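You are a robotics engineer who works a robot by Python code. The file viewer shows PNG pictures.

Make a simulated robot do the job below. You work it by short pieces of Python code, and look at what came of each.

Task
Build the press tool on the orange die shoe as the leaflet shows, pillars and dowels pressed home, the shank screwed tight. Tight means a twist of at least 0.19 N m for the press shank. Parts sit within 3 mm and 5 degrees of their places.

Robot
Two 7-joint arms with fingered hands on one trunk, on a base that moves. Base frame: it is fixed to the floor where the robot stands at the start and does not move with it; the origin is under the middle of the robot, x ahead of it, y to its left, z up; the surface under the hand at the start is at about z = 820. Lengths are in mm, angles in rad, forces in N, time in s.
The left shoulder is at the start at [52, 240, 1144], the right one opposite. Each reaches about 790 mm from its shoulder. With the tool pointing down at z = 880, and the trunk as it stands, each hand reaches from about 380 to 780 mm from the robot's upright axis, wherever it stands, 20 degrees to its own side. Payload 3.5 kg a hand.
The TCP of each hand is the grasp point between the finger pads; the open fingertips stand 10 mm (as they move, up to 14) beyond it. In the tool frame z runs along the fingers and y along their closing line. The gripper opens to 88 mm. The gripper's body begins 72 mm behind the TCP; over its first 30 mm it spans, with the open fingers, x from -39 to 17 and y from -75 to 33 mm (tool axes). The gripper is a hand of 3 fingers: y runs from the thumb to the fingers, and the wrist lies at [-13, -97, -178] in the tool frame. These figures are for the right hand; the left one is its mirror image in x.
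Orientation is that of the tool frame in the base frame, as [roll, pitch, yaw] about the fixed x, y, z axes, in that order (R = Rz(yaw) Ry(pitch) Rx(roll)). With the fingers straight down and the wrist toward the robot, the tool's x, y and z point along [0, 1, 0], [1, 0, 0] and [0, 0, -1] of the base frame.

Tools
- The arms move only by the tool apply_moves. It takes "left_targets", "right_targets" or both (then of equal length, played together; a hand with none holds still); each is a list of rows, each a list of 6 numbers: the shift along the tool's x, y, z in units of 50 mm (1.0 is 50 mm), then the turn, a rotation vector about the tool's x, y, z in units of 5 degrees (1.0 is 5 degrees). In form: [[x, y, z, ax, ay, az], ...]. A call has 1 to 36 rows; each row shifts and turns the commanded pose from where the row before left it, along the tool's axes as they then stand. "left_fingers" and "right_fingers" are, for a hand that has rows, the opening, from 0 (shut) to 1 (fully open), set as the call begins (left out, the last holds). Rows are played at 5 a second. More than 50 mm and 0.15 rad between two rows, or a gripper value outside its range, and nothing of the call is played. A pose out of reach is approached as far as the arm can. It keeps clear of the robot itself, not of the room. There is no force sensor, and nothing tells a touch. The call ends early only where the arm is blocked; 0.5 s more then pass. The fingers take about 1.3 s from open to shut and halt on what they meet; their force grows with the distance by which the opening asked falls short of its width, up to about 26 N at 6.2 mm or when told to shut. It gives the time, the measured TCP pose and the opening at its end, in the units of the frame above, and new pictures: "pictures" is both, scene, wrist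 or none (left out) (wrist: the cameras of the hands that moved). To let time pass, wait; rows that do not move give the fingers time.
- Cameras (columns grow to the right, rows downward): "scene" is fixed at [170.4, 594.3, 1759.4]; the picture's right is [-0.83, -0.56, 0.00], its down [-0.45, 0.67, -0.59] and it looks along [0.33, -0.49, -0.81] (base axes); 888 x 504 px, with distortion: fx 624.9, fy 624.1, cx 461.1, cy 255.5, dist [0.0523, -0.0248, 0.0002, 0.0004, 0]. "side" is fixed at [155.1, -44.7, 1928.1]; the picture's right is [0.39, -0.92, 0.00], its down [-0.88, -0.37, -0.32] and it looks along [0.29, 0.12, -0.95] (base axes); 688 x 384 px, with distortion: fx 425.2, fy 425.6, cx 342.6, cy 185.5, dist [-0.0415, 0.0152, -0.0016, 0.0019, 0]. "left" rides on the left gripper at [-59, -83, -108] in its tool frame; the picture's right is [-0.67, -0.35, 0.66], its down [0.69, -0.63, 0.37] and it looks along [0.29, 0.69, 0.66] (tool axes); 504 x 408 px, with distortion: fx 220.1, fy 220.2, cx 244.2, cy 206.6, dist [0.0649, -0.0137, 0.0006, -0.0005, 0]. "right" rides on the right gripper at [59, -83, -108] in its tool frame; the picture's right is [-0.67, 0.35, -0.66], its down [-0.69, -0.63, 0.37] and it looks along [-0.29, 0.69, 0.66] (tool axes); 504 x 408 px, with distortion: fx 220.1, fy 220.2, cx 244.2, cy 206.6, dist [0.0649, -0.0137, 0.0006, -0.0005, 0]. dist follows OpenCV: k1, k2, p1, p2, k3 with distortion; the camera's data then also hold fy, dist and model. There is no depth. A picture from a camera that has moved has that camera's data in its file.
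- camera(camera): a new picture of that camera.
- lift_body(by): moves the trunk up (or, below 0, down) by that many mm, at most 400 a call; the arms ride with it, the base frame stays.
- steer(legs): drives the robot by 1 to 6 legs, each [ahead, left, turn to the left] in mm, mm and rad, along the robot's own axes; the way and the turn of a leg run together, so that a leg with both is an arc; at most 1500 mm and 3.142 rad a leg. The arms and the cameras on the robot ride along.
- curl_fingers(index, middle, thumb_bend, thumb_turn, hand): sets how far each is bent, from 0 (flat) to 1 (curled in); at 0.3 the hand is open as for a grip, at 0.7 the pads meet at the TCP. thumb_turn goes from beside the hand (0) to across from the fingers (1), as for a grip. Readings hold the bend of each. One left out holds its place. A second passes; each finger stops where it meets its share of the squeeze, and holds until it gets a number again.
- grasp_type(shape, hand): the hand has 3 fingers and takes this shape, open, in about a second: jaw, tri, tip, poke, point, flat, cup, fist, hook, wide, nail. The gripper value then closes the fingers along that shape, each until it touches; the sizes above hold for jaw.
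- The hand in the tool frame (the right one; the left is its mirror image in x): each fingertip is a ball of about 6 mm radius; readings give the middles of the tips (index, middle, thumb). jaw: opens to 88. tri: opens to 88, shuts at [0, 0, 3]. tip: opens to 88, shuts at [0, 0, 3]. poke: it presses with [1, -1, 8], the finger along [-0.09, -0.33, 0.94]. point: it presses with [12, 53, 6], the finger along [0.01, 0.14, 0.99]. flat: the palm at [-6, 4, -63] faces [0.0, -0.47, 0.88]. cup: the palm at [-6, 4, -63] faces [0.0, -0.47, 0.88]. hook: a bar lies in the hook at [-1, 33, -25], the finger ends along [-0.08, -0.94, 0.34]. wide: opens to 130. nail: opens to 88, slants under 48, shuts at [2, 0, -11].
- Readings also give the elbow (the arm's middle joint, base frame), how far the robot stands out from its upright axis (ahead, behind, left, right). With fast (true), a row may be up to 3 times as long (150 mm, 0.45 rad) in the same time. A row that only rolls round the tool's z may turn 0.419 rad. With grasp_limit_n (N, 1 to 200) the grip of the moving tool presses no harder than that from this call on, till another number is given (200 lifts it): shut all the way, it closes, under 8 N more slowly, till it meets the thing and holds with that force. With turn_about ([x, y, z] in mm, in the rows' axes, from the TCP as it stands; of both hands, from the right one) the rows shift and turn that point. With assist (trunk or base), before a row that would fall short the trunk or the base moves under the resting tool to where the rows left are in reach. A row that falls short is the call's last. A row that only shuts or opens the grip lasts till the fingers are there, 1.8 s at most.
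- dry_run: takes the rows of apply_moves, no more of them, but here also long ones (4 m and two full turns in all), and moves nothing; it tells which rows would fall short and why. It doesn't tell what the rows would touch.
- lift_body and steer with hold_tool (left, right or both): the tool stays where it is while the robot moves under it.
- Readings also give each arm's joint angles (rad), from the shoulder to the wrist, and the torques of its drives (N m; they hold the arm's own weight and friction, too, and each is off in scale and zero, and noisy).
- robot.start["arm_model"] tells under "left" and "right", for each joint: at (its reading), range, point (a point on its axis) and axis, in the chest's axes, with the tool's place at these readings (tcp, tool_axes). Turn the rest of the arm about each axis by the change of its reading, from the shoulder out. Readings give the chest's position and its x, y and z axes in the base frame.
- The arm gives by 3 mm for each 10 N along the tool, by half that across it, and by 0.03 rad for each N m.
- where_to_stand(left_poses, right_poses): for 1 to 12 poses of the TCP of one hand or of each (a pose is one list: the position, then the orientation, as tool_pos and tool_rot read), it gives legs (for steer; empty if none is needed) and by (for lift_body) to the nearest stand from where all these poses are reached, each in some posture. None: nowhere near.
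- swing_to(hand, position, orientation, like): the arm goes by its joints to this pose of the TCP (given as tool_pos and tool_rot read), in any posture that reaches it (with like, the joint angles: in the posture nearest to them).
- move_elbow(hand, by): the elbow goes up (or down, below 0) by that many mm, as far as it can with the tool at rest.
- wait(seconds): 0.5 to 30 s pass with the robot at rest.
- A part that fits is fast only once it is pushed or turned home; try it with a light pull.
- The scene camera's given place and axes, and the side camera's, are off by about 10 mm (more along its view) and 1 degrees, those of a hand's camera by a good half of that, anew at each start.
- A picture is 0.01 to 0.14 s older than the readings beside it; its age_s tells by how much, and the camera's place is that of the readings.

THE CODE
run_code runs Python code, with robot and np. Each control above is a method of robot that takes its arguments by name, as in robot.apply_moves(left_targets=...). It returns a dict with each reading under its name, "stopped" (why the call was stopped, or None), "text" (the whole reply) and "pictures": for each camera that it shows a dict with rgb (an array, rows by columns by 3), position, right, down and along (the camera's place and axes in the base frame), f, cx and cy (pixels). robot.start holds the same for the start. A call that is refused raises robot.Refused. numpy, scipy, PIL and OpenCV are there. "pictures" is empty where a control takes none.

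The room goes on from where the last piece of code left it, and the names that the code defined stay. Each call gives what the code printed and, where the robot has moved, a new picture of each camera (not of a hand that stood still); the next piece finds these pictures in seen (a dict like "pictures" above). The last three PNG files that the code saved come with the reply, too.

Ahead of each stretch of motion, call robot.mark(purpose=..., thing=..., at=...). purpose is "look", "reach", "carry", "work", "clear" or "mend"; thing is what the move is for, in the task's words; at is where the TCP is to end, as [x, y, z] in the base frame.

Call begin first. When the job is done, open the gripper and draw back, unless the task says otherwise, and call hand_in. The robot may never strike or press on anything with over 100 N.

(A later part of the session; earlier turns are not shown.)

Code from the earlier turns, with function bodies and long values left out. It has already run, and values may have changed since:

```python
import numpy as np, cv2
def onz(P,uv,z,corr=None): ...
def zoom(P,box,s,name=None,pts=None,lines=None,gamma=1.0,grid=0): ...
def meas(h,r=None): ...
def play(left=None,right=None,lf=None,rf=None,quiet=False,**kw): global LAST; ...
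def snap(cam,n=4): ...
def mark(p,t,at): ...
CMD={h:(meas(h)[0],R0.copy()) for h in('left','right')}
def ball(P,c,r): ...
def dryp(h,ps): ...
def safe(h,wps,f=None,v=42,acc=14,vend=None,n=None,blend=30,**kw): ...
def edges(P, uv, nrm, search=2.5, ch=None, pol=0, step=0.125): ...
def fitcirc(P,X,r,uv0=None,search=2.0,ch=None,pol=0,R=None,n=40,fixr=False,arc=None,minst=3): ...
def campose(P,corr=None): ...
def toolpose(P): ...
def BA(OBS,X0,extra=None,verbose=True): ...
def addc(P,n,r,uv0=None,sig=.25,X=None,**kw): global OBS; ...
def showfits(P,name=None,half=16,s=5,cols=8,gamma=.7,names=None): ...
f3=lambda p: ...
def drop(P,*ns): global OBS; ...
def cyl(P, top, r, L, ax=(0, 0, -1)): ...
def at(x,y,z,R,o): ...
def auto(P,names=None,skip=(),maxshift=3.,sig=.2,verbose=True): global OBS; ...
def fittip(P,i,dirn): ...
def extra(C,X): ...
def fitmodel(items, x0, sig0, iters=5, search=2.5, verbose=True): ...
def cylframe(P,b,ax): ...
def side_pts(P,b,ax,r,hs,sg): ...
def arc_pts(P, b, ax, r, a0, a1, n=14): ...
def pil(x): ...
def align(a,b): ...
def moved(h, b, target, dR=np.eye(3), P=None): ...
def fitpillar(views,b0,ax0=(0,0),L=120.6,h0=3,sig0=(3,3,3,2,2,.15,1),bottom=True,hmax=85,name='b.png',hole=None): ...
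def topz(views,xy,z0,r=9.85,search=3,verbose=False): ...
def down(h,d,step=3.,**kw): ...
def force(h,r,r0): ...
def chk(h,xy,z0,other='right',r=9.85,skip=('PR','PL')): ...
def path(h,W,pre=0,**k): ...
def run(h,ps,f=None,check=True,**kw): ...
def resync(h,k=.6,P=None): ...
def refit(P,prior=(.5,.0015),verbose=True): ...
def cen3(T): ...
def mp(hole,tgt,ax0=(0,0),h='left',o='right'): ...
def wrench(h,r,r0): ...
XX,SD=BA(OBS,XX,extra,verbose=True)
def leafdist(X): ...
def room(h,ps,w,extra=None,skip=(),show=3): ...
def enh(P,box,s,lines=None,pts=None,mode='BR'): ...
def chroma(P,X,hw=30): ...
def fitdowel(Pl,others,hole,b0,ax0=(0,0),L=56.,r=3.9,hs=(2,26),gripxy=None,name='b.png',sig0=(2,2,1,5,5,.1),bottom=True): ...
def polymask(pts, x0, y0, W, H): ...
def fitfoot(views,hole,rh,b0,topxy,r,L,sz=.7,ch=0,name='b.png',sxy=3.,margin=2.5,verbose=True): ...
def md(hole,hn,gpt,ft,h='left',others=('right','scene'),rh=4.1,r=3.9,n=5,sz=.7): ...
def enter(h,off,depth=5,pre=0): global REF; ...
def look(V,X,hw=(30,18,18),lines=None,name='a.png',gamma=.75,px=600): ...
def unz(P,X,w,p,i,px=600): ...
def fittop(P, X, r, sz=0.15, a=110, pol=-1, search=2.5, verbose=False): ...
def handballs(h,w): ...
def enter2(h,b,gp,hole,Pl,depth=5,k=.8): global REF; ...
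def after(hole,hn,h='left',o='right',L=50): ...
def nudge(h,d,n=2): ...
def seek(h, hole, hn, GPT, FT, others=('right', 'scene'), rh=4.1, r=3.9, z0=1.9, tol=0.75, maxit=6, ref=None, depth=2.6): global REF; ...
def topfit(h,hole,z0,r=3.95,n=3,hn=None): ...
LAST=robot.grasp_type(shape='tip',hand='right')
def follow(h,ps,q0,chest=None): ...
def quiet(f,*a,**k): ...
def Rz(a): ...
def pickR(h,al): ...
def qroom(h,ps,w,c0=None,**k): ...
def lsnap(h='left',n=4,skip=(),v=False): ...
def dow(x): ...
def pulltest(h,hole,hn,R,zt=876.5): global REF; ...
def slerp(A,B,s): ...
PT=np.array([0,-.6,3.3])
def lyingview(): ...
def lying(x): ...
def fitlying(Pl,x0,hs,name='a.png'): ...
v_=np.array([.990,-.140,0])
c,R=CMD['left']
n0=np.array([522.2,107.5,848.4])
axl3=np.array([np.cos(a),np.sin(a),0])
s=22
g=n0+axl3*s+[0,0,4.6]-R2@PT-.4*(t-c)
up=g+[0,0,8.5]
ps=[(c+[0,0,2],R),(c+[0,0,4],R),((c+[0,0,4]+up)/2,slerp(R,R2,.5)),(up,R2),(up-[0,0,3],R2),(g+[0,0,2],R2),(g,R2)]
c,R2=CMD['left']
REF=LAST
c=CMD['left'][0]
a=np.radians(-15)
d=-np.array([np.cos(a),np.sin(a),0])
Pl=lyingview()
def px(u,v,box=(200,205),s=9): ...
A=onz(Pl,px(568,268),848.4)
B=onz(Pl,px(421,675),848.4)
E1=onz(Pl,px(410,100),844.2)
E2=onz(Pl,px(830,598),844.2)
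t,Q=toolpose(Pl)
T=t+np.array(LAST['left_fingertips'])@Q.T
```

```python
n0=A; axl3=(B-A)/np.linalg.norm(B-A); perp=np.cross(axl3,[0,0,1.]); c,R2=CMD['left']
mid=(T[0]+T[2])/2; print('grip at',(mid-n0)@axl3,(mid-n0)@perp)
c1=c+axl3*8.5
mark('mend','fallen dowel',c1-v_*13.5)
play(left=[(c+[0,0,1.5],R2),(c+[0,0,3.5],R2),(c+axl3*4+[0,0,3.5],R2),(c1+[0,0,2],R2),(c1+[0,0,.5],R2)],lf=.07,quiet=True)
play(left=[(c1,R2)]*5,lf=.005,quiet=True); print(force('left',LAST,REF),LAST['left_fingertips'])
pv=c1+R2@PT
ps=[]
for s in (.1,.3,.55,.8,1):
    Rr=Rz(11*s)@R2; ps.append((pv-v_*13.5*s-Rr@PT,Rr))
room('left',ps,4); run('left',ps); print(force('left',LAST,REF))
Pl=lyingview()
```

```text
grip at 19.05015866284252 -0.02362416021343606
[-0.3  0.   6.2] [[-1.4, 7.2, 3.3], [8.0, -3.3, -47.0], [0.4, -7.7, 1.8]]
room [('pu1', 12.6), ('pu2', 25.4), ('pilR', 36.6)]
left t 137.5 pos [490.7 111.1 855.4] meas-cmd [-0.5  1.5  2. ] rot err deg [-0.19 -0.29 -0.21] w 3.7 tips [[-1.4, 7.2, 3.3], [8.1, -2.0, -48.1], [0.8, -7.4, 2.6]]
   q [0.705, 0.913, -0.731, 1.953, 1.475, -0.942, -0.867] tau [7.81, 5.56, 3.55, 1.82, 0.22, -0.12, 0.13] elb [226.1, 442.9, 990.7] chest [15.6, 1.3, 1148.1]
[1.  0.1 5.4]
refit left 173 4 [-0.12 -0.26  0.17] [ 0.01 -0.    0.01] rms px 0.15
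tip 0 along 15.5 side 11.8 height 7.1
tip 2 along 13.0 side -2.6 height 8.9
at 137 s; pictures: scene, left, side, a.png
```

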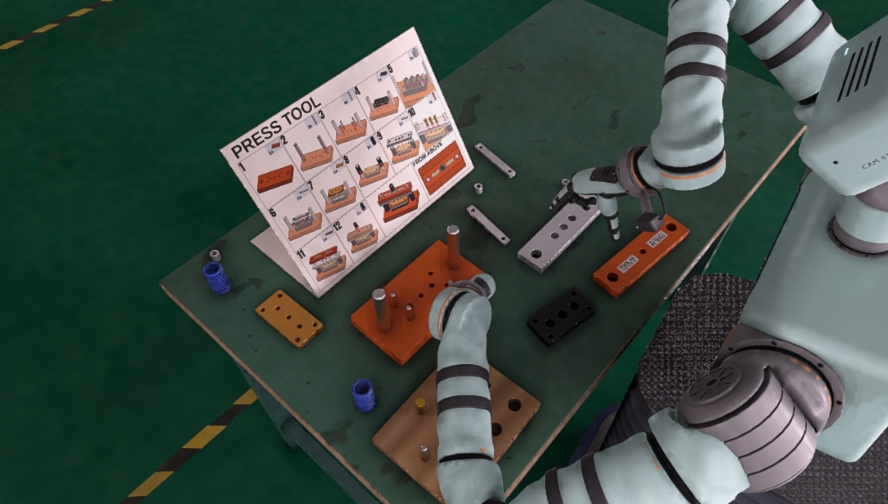

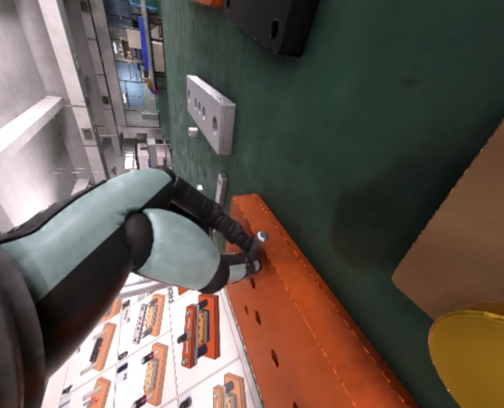

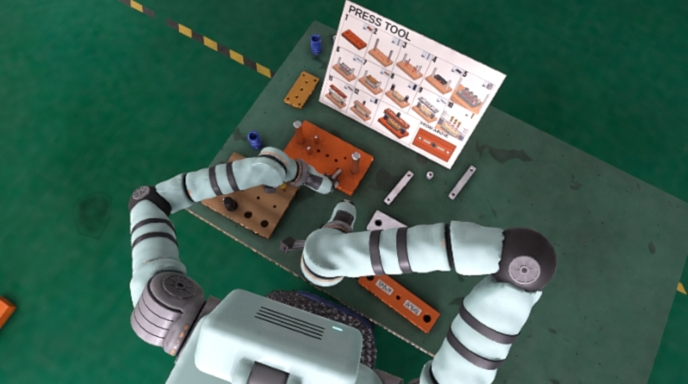

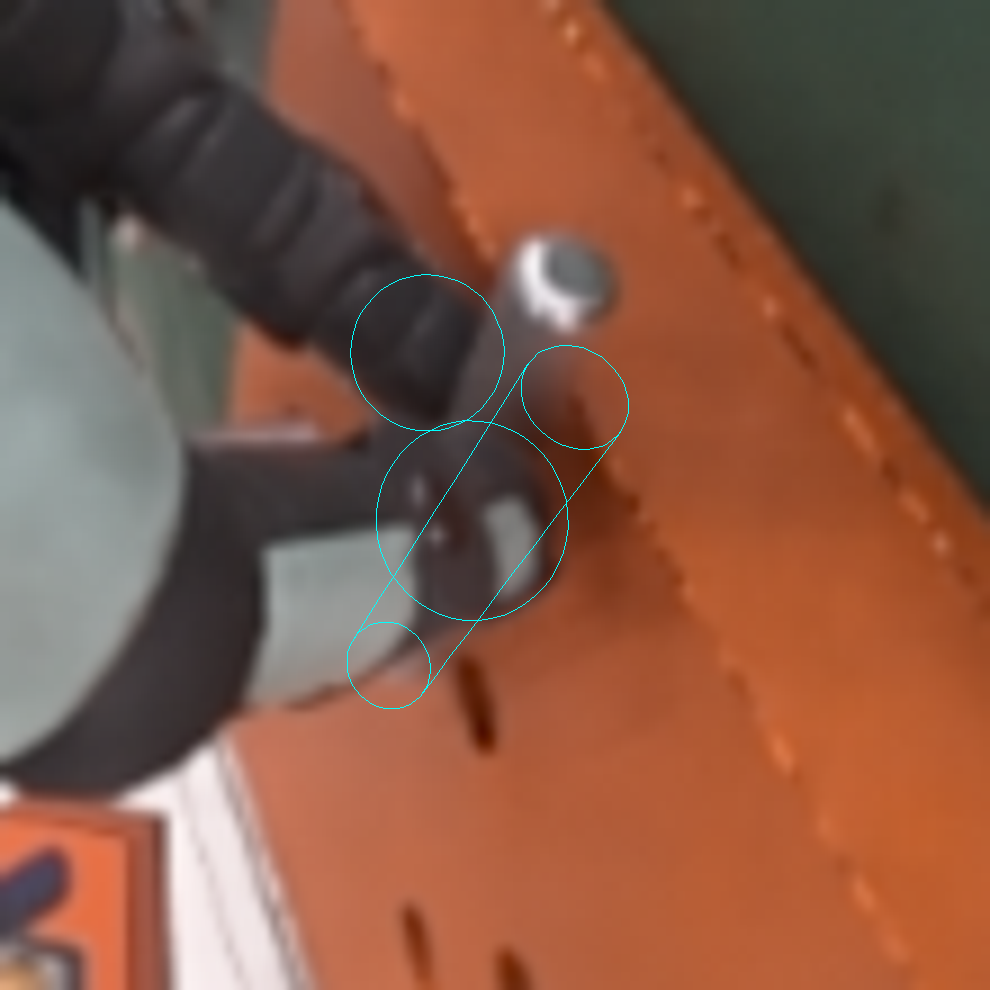

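```python
A=onz(Pl,px(570,275),848.4); t,Q=toolpose(Pl); T=t+np.array(LAST['left_fingertips'])@Q.T; mid=(T[0]+T[2])/2
print(A,'overhang',-(A-E1)@v_,'tips inside edge',(T[[0,2]]-E1)@v_,'az',np.degrees(np.arctan2(*(mid-A)[[1,0]])),'grip',np.linalg.norm((mid-A)[:2]))
Pr=lsnap('right',5); Ps=snap('side',5)
ax=np.r_[(mid-A)[:2],0]; ax/=np.linalg.norm(ax)
look([Pl,Pr,Ps],A+ax*28,hw=(50,24,18),lines=lambda P:cyl(P,A,3.9,56,ax))
```

```text
[472.83187159 117.85200839 848.4       ] overhang 14.071427784739612 tips inside edge [4.37816001 6.82790831] az -22.190993298640958 grip 20.29240625017295
at 137 s; pictures: a.png
```

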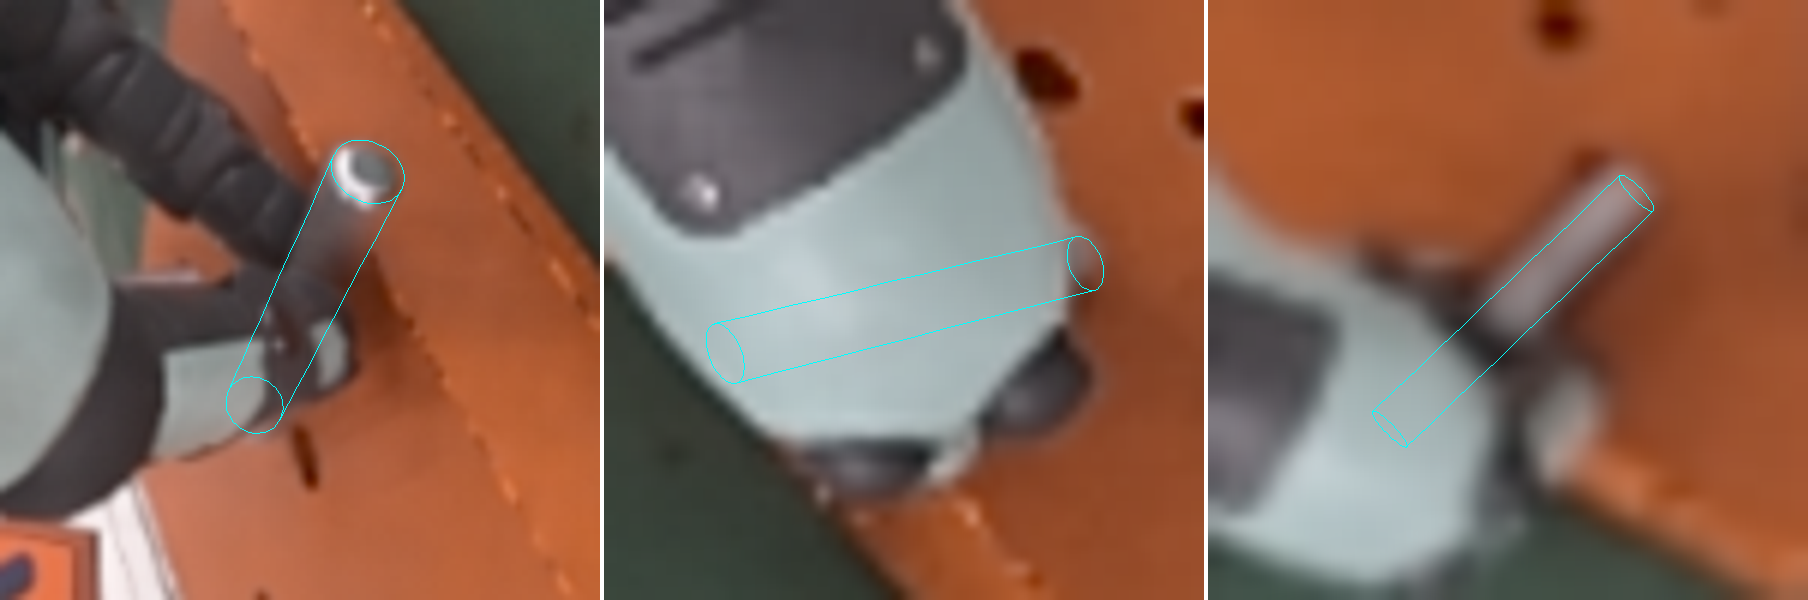

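```python
c,R2=CMD['left']; pv=c+R2@PT
R3=Rz(4)@R2; print('hand axis az',np.degrees(np.arctan2(R3[1,2],R3[0,2])))
p3=pv-v_*2.5
play(left=[(pv-v_*1.3-Rz(2)@R2@PT,Rz(2)@R2),(p3-R3@PT,R3)],quiet=True); print(force('left',LAST,REF))
play(left=[(p3-R3@PT+[0,0,1.5],R3),(p3-R3@PT+[0,0,2.5],R3),(p3-R3@PT+[0,0,2.5],R3)],lf=.14)
Pl=lyingview(); Pr=lsnap('right',5); Ps=snap('side',5)
look([Pl,Pr,Ps],A+ax*28,hw=(50,24,18),name='b.png')
```

```text
hand axis az -8.13738460677577
[0.7 0.9 5.7]
left t 139.2 pos [488.7 111.1 856.2] meas-cmd [-0.1  1.3  0.3] rot err deg [-0.19 -0.19 -0.12] w 9.8 tips [[-0.9, 10.5, 3.2], [8.4, -1.3, -47.0], [0.5, -11.0, 2.2]]
   q [0.689, 0.906, -0.726, 1.991, 1.367, -0.955, -0.728] tau [9.79, 4.86, 5.29, 2.38, 0.11, 0.45, 0.06] elb [227.5, 442.7, 990.2] chest [16.0, 1.4, 1148.1]
refit left 176 3 [-0.71 -0.23 -0.05] [ 0.04 -0.03  0.03] rms px 0.22
tip 0 along 15.0 side 15.4 height 8.3
tip 2 along 8.6 side -5.1 height 9.9
at 139 s; pictures: scene, left, side, a.png, b.png
```

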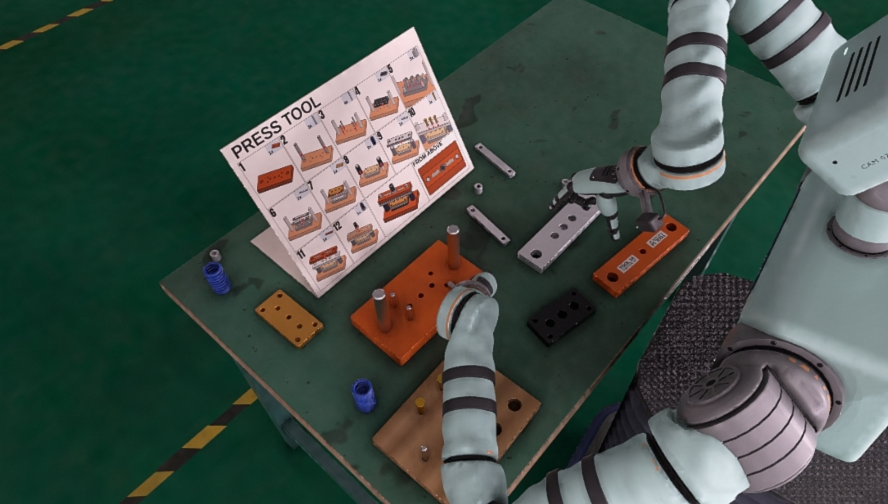

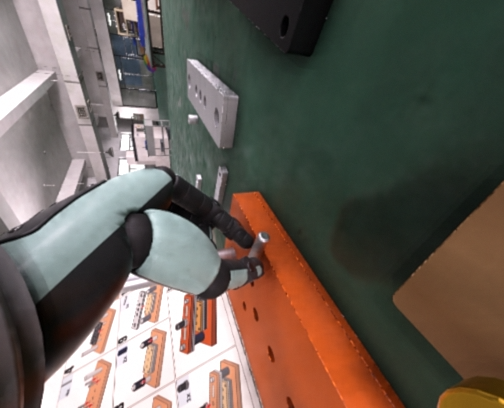

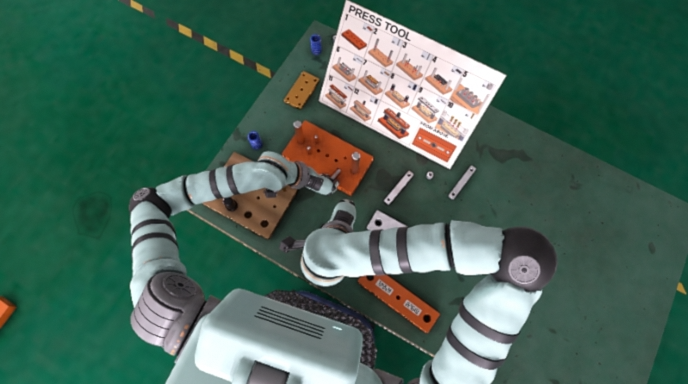

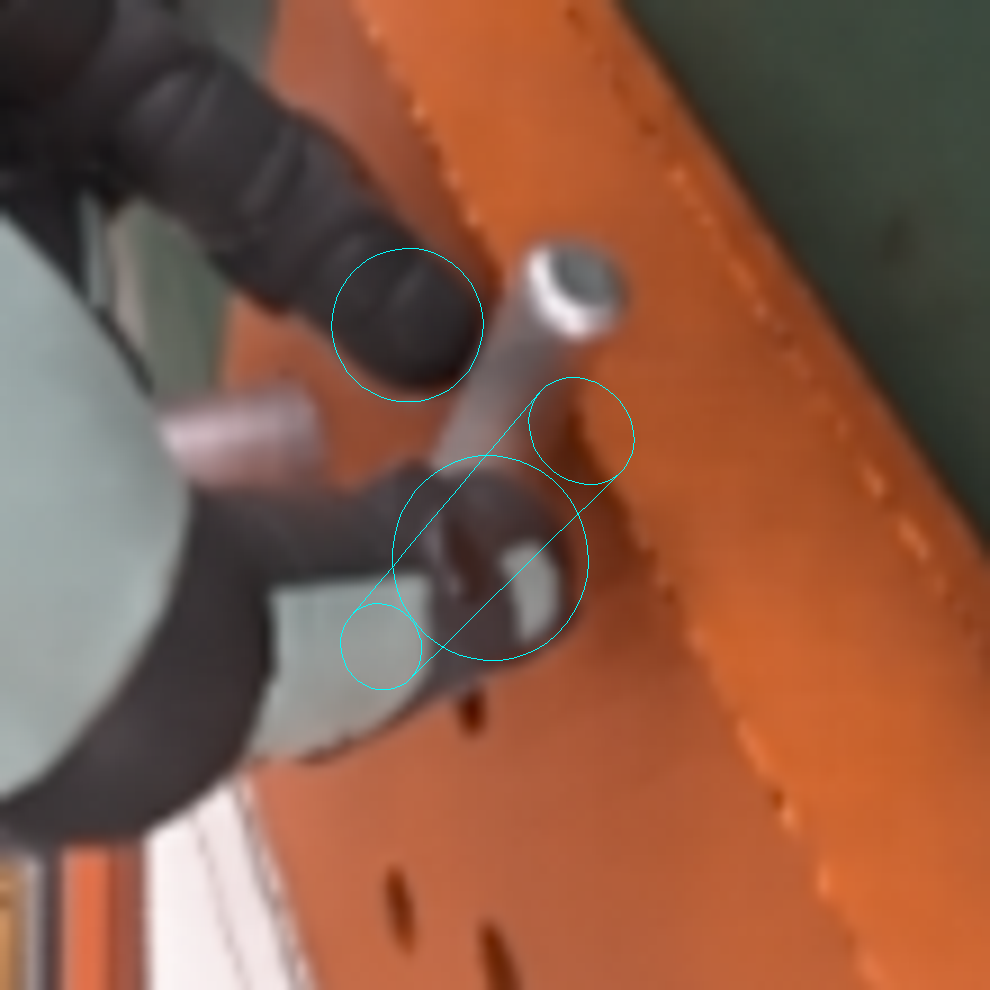

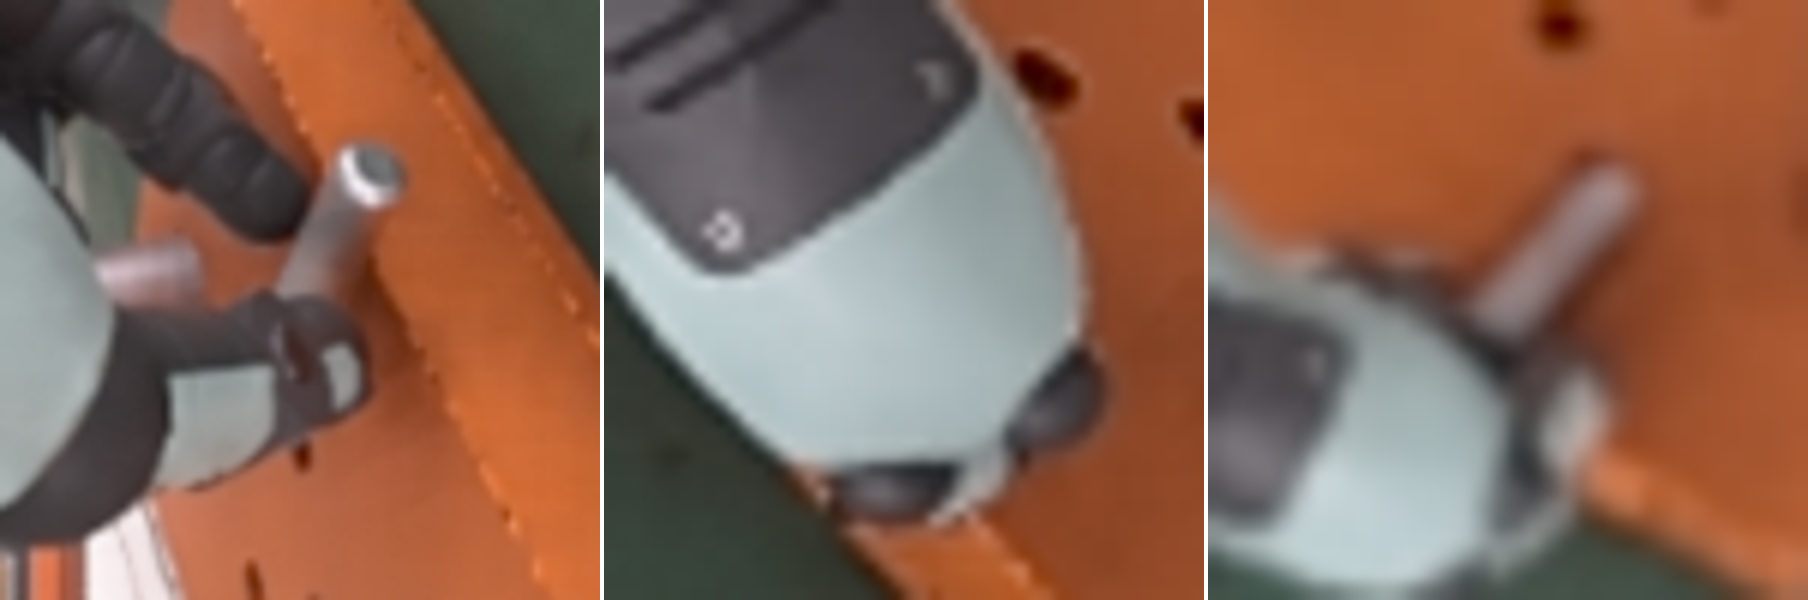

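```python
A=onz(Pl,px(581,285),848.4); print(A,'overhang',-(A-E1)@v_)
it=[(Pl,lambda P,x:side_pts(P,*lying(x),3.9,np.arange(4,22,1.5),1),dict(minst=2,search=2.5)),(Pl,lambda P,x:side_pts(P,*lying(x),3.9,np.arange(4,22,1.5),-1),dict(minst=2,search=2.5))]
it+=[(Ps,lambda P,x,sg=sg:side_pts(P,*lying(x),3.9,np.arange(28,53,2.),sg),dict(minst=3,search=1.5,sig=.4)) for sg in(1,-1)]
x,E=fitmodel(it,[*A[:2],-18],[.4,.4,5]); n0,axl3=lying(x); perp=np.cross(axl3,[0,0,1.])
look([Pl,Ps],n0+axl3*28,hw=(50,18),lines=lambda P:cyl(P,n0,3.9,56,axl3),name='b.png')
```

```text
[470.90263258 117.14647656 848.4       ] overhang 15.882599950978706
fit [470.84 115.76 -15.67] sd [0.41 0.2  0.46]
    left 12 / 12 med -0.16 mad 0.16
    left 12 / 12 med -0.39 mad 0.44
    side 13 / 13 med -0.08 mad 0.08
    side 13 / 13 med -0.19 mad 0.19
at 139 s; pictures: b.png
```

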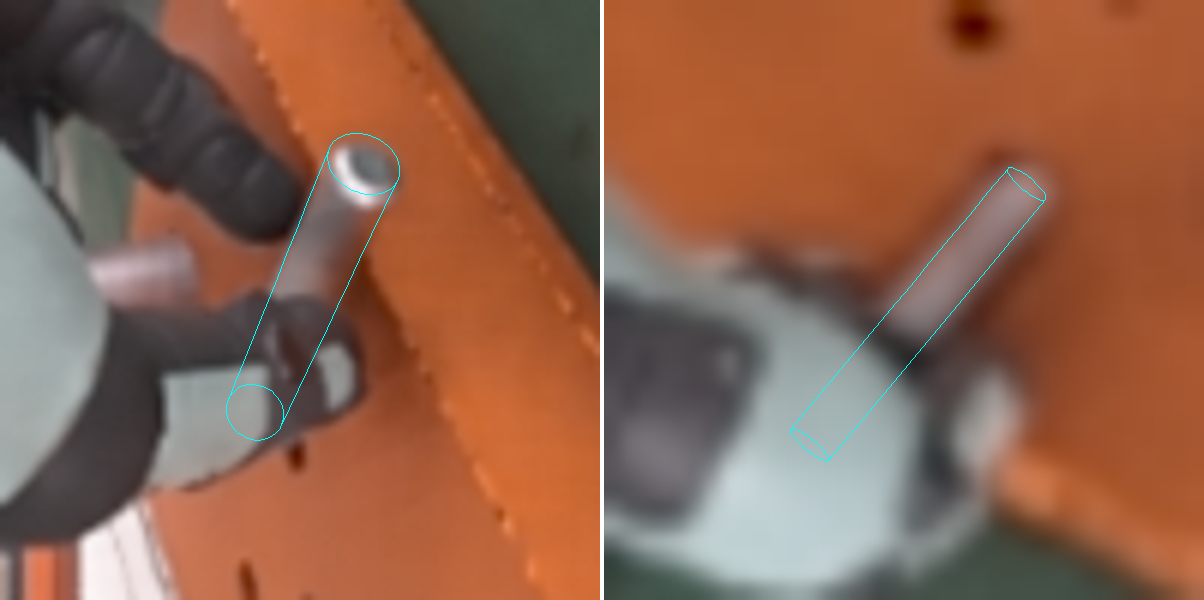

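```python
n0=np.array([470.9,116.7,848.4]); a=np.radians(-16.5); axl3=np.array([np.cos(a),np.sin(a),0]); perp=np.cross(axl3,[0,0,1.])
c,R3=CMD['left']; t,Q=toolpose(Pl); R4=Rz(-7)@R3; PT=np.array([-.7,-.2,2.8])
g=n0+axl3*7.2+[0,0,-.4]-R4@PT-.5*(t-c); print(t-c,c,g)
ps=[(c+[0,0,.5],R3),(c*.6+g*.4+[0,0,2.8],slerp(R3,R4,.4)),(np.r_[g[:2],c[2]],slerp(R3,R4,.8)),(g+[0,0,2.5],R4),(g,R4)]
room('left',ps,18,show=4)
mark('mend','fallen dowel',g)
REF=LAST; run('left',ps,.2); print(force('left',LAST,REF))
Pl=lyingview()
```

```text
[-0.98333045  0.96966902 -0.00853429] [488.75731152 109.8310363  855.88732469] [477.20090917 114.25908567 850.68096441]
room [('pu1', 17.7), ('pu2', 35.8), ('pilR', 44.6), ('DNL', 65.0)]
left t 140.7 pos [476.5 114.8 852.1] meas-cmd [-0.7  0.5  1.4] rot err deg [-0.22 -0.16  0.12] w 18.5 tips [[0.4, 14.7, 3.3], [8.4, -3.1, -40.0], [0.1, -15.2, 2.0]]
   q [0.681, 0.948, -0.737, 1.981, 1.532, -0.927, -0.944] tau [9.65, 5.04, 5.52, 2.7, 0.15, 0.45, 0.09] elb [220.8, 449.1, 997.9] chest [16.1, 1.4, 1148.1]
[ 1.  -0.8 -1.1]
refit left 179 2 [-1.32  0.65 -0.4 ] [-0.06 -0.04  0.03] rms px 0.08
tip 0 along 6.9 side 14.6 height 3.7
tip 2 along 5.2 side -15.2 height 4.5
at 141 s; pictures: scene, left, side, a.png
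```

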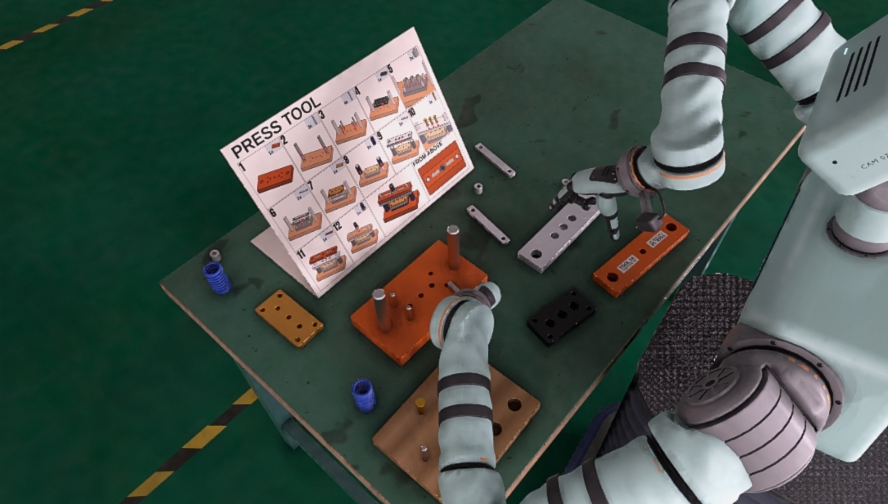

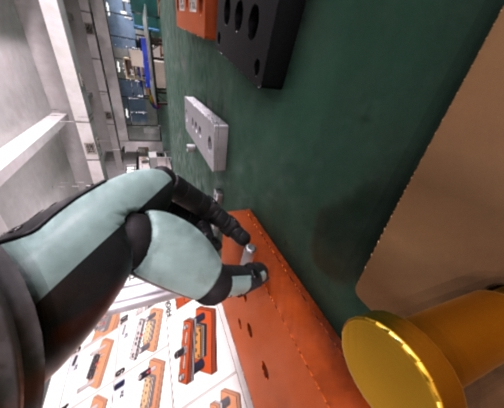

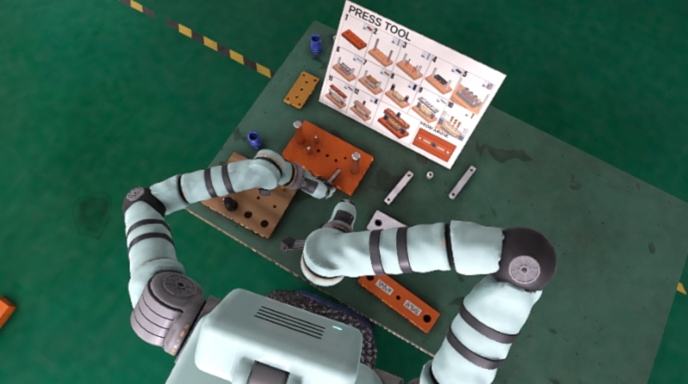

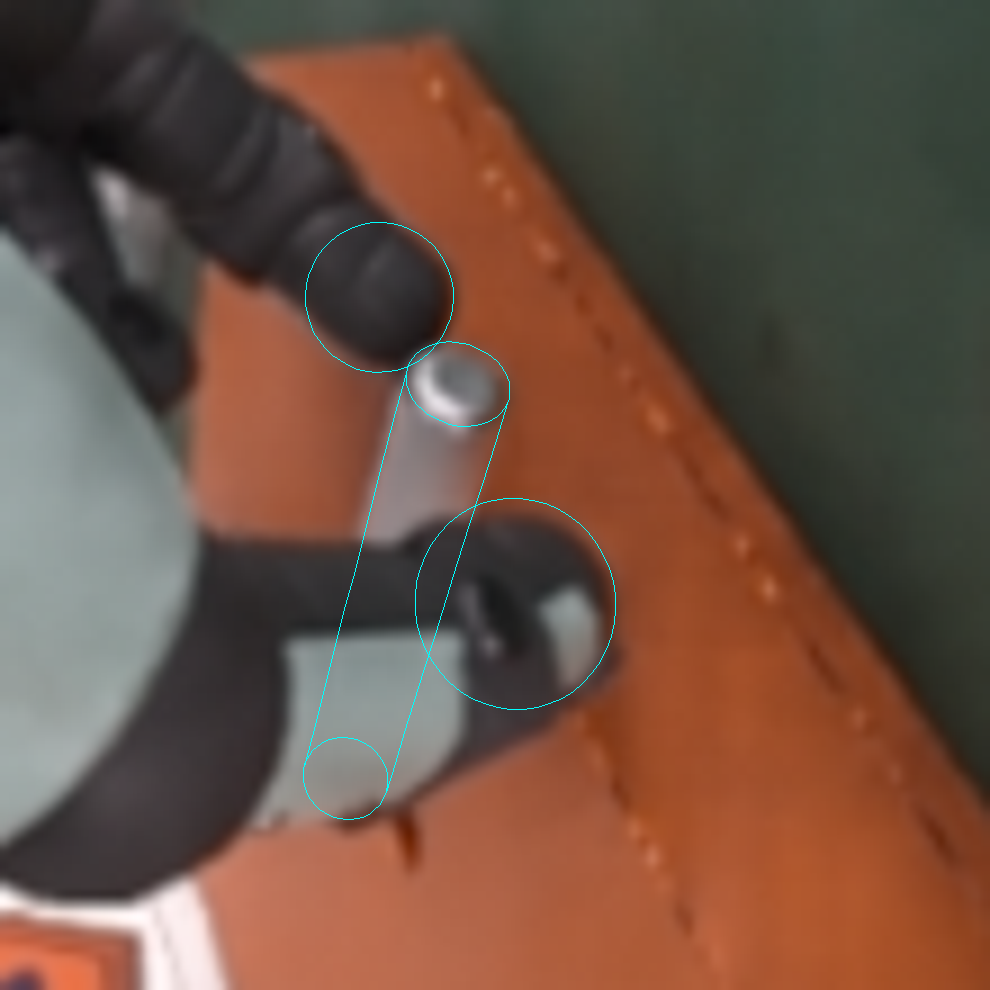

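```python
nudge('left',axl3*2.0); print(force('left',LAST,REF),meas('left')[0])
Pl=lyingview()
```

```text
[-1.8  0.8  2.2] [477.9 114.7 850.5]
refit left 180 4 [-0.56 -0.51  0.08] [ 0.02 -0.05  0.01] rms px 0.17
tip 0 along 8.8 side 15.0 height 4.7
tip 2 along 7.4 side -14.7 height 3.8
at 142 s; pictures: scene, side, a.png
```

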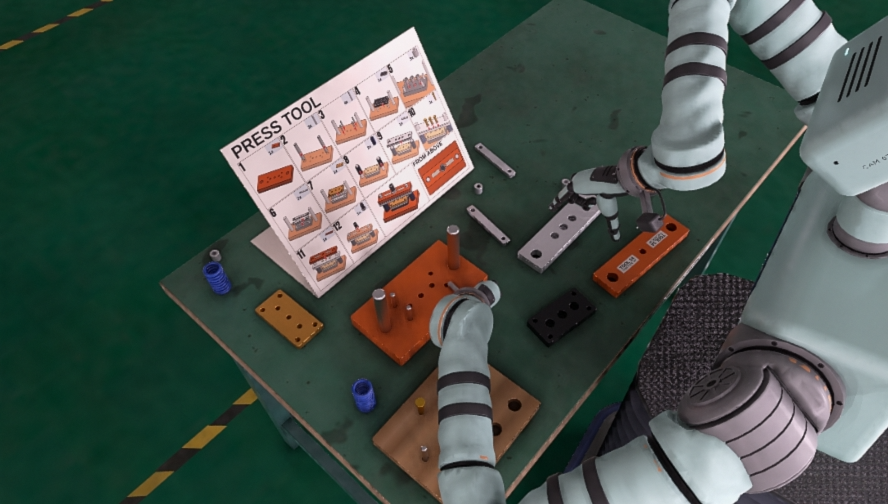

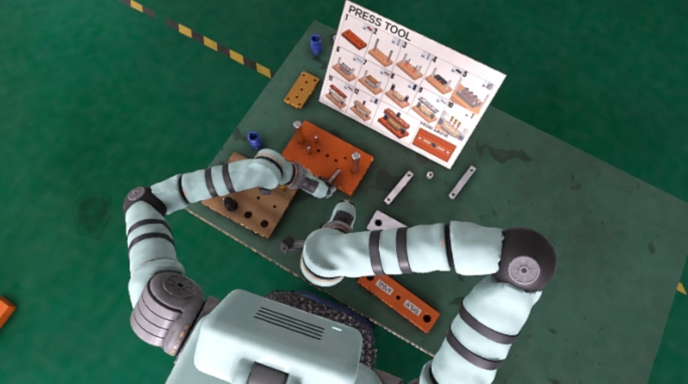

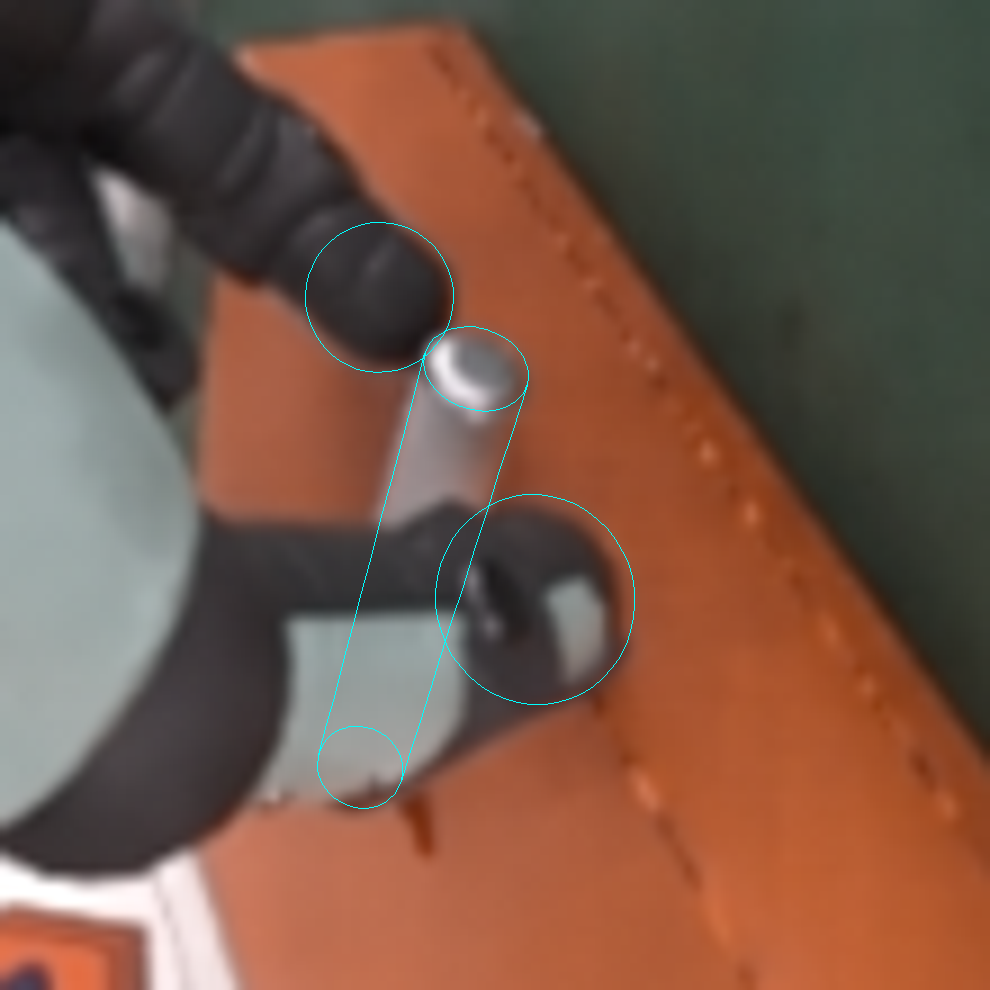

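```python
c,R4=CMD['left']
play(left=[(c-axl3*.8,R4)]*7,lf=0,grasp_limit_n=5); print(force('left',LAST,REF))
Pl=lyingview()
```

```text
left t 143.7 pos [478.5 114.5 851.7] meas-cmd [0.1 0.6 1. ] rot err deg [-0.13 -0.18  0.07] w 0.0 tips [[-0.3, 9.1, 4.5], [7.0, -3.7, -46.8], [0.2, -7.2, 2.8]]
   q [0.686, 0.944, -0.738, 1.976, 1.531, -0.929, -0.942] tau [9.95, 5.43, 5.36, 1.87, 0.01, 0.44, 0.01] elb [220.7, 448.7, 998.0] chest [15.3, 1.5, 1147.4]
[-0.9 -0.4  0.3]
refit left 181 4 [ 0.4  -0.35  0.05] [ 0.05  0.01 -0.02] rms px 0.08
tip 0 along 9.1 side 9.6 height 2.4
tip 2 along 8.1 side -6.7 height 4.0
at 144 s; pictures: scene, left, side, a.png
```

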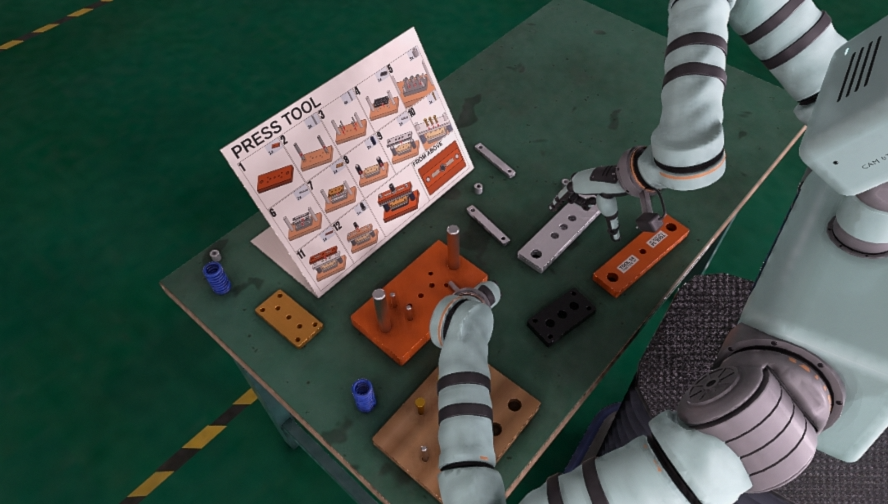

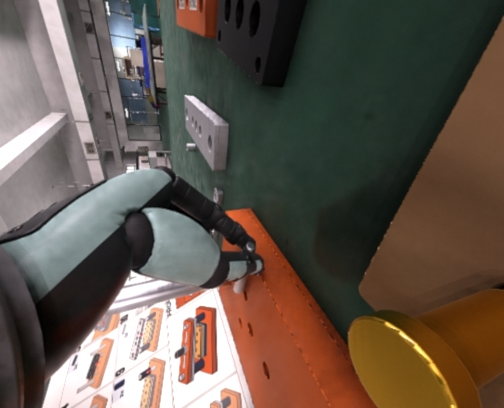

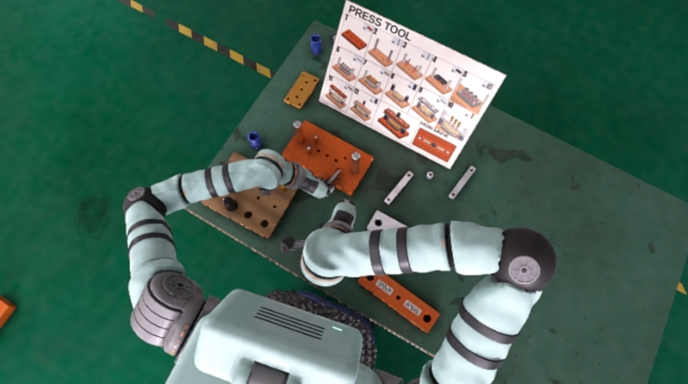

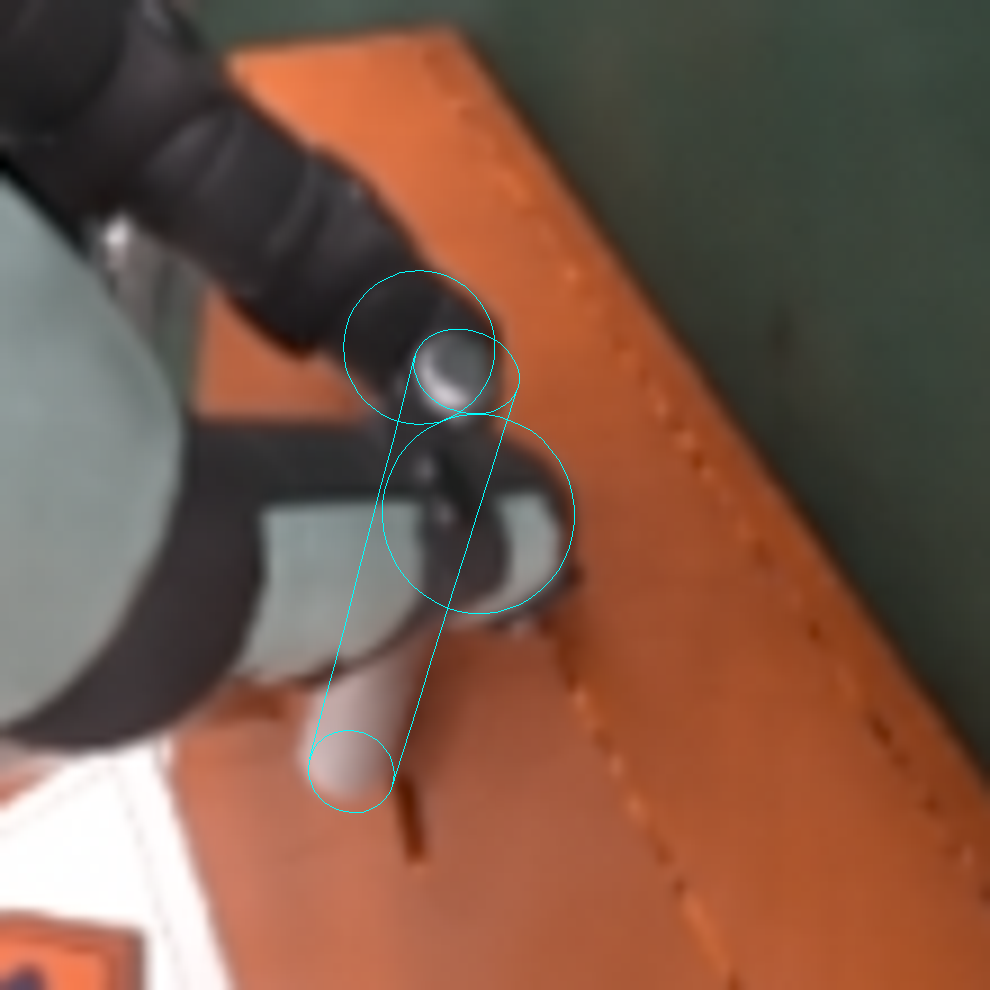

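```python
c,R4=CMD['left']; t0,Q0=toolpose(Pl)
mark('mend','fallen dowel',c+[4,-1,12])
play(left=[(c+[0,0,1.5],R4),(c+[0,0,4],R4),(c+[1,0,7],R4),(c+[3,-1,10],R4),(c+[4,-1,12],R4)])
Pl=lsnap(v=True); t,Q=toolpose(Pl); T=t+np.array(LAST['left_fingertips'])@Q.T
top_t=Q0.T@(n0-t0); dir_t=Q0.T@axl3; print(top_t.round(1),dir_t.round(3))
Pr=lsnap('right',5); Ps=snap('side',5); Pc=snap('scene',5)
zoom(Pl,(200,205,310,315),9,name='a.png',lines=cyl(Pl,t+Q@top_t,3.9,56,Q@dir_t)+[ball(Pl,T[0],6),ball(Pl,T[2],7)],gamma=.8)
look([Pr,Ps,Pc],t+Q@(top_t+28*dir_t),hw=(24,18,24),lines=lambda P:cyl(P,t+Q@top_t,3.9,56,Q@dir_t),name='b.png')
```

```text
left t 145.1 pos [479.8 113.3 862.6] meas-cmd [-2.6  0.4 -0.1] rot err deg [-0.13 -0.18  0.07] w 0.0 tips [[-1.6, 6.5, 3.7], [7.0, -3.7, -46.8], [0.2, -7.2, 2.8]]
   q [0.712, 0.955, -0.735, 1.983, 1.552, -0.946, -0.918] tau [10.17, 5.44, 5.57, 2.37, 0.16, 0.54, 0.01] elb [229.4, 453.9, 1004.5] chest [15.0, 1.3, 1147.6]
left 182 ['hL', 'SM', 'SR', 'kFL', 'kFR', 'h1']
refit left 182 6 [0.01 0.06 0.18] [ 0.   -0.01 -0.02] rms px 0.73
[-6.5 -0.7 -2. ] [0.807 0.025 0.59 ]
at 145 s; pictures: scene, left, side, a.png, b.png
```

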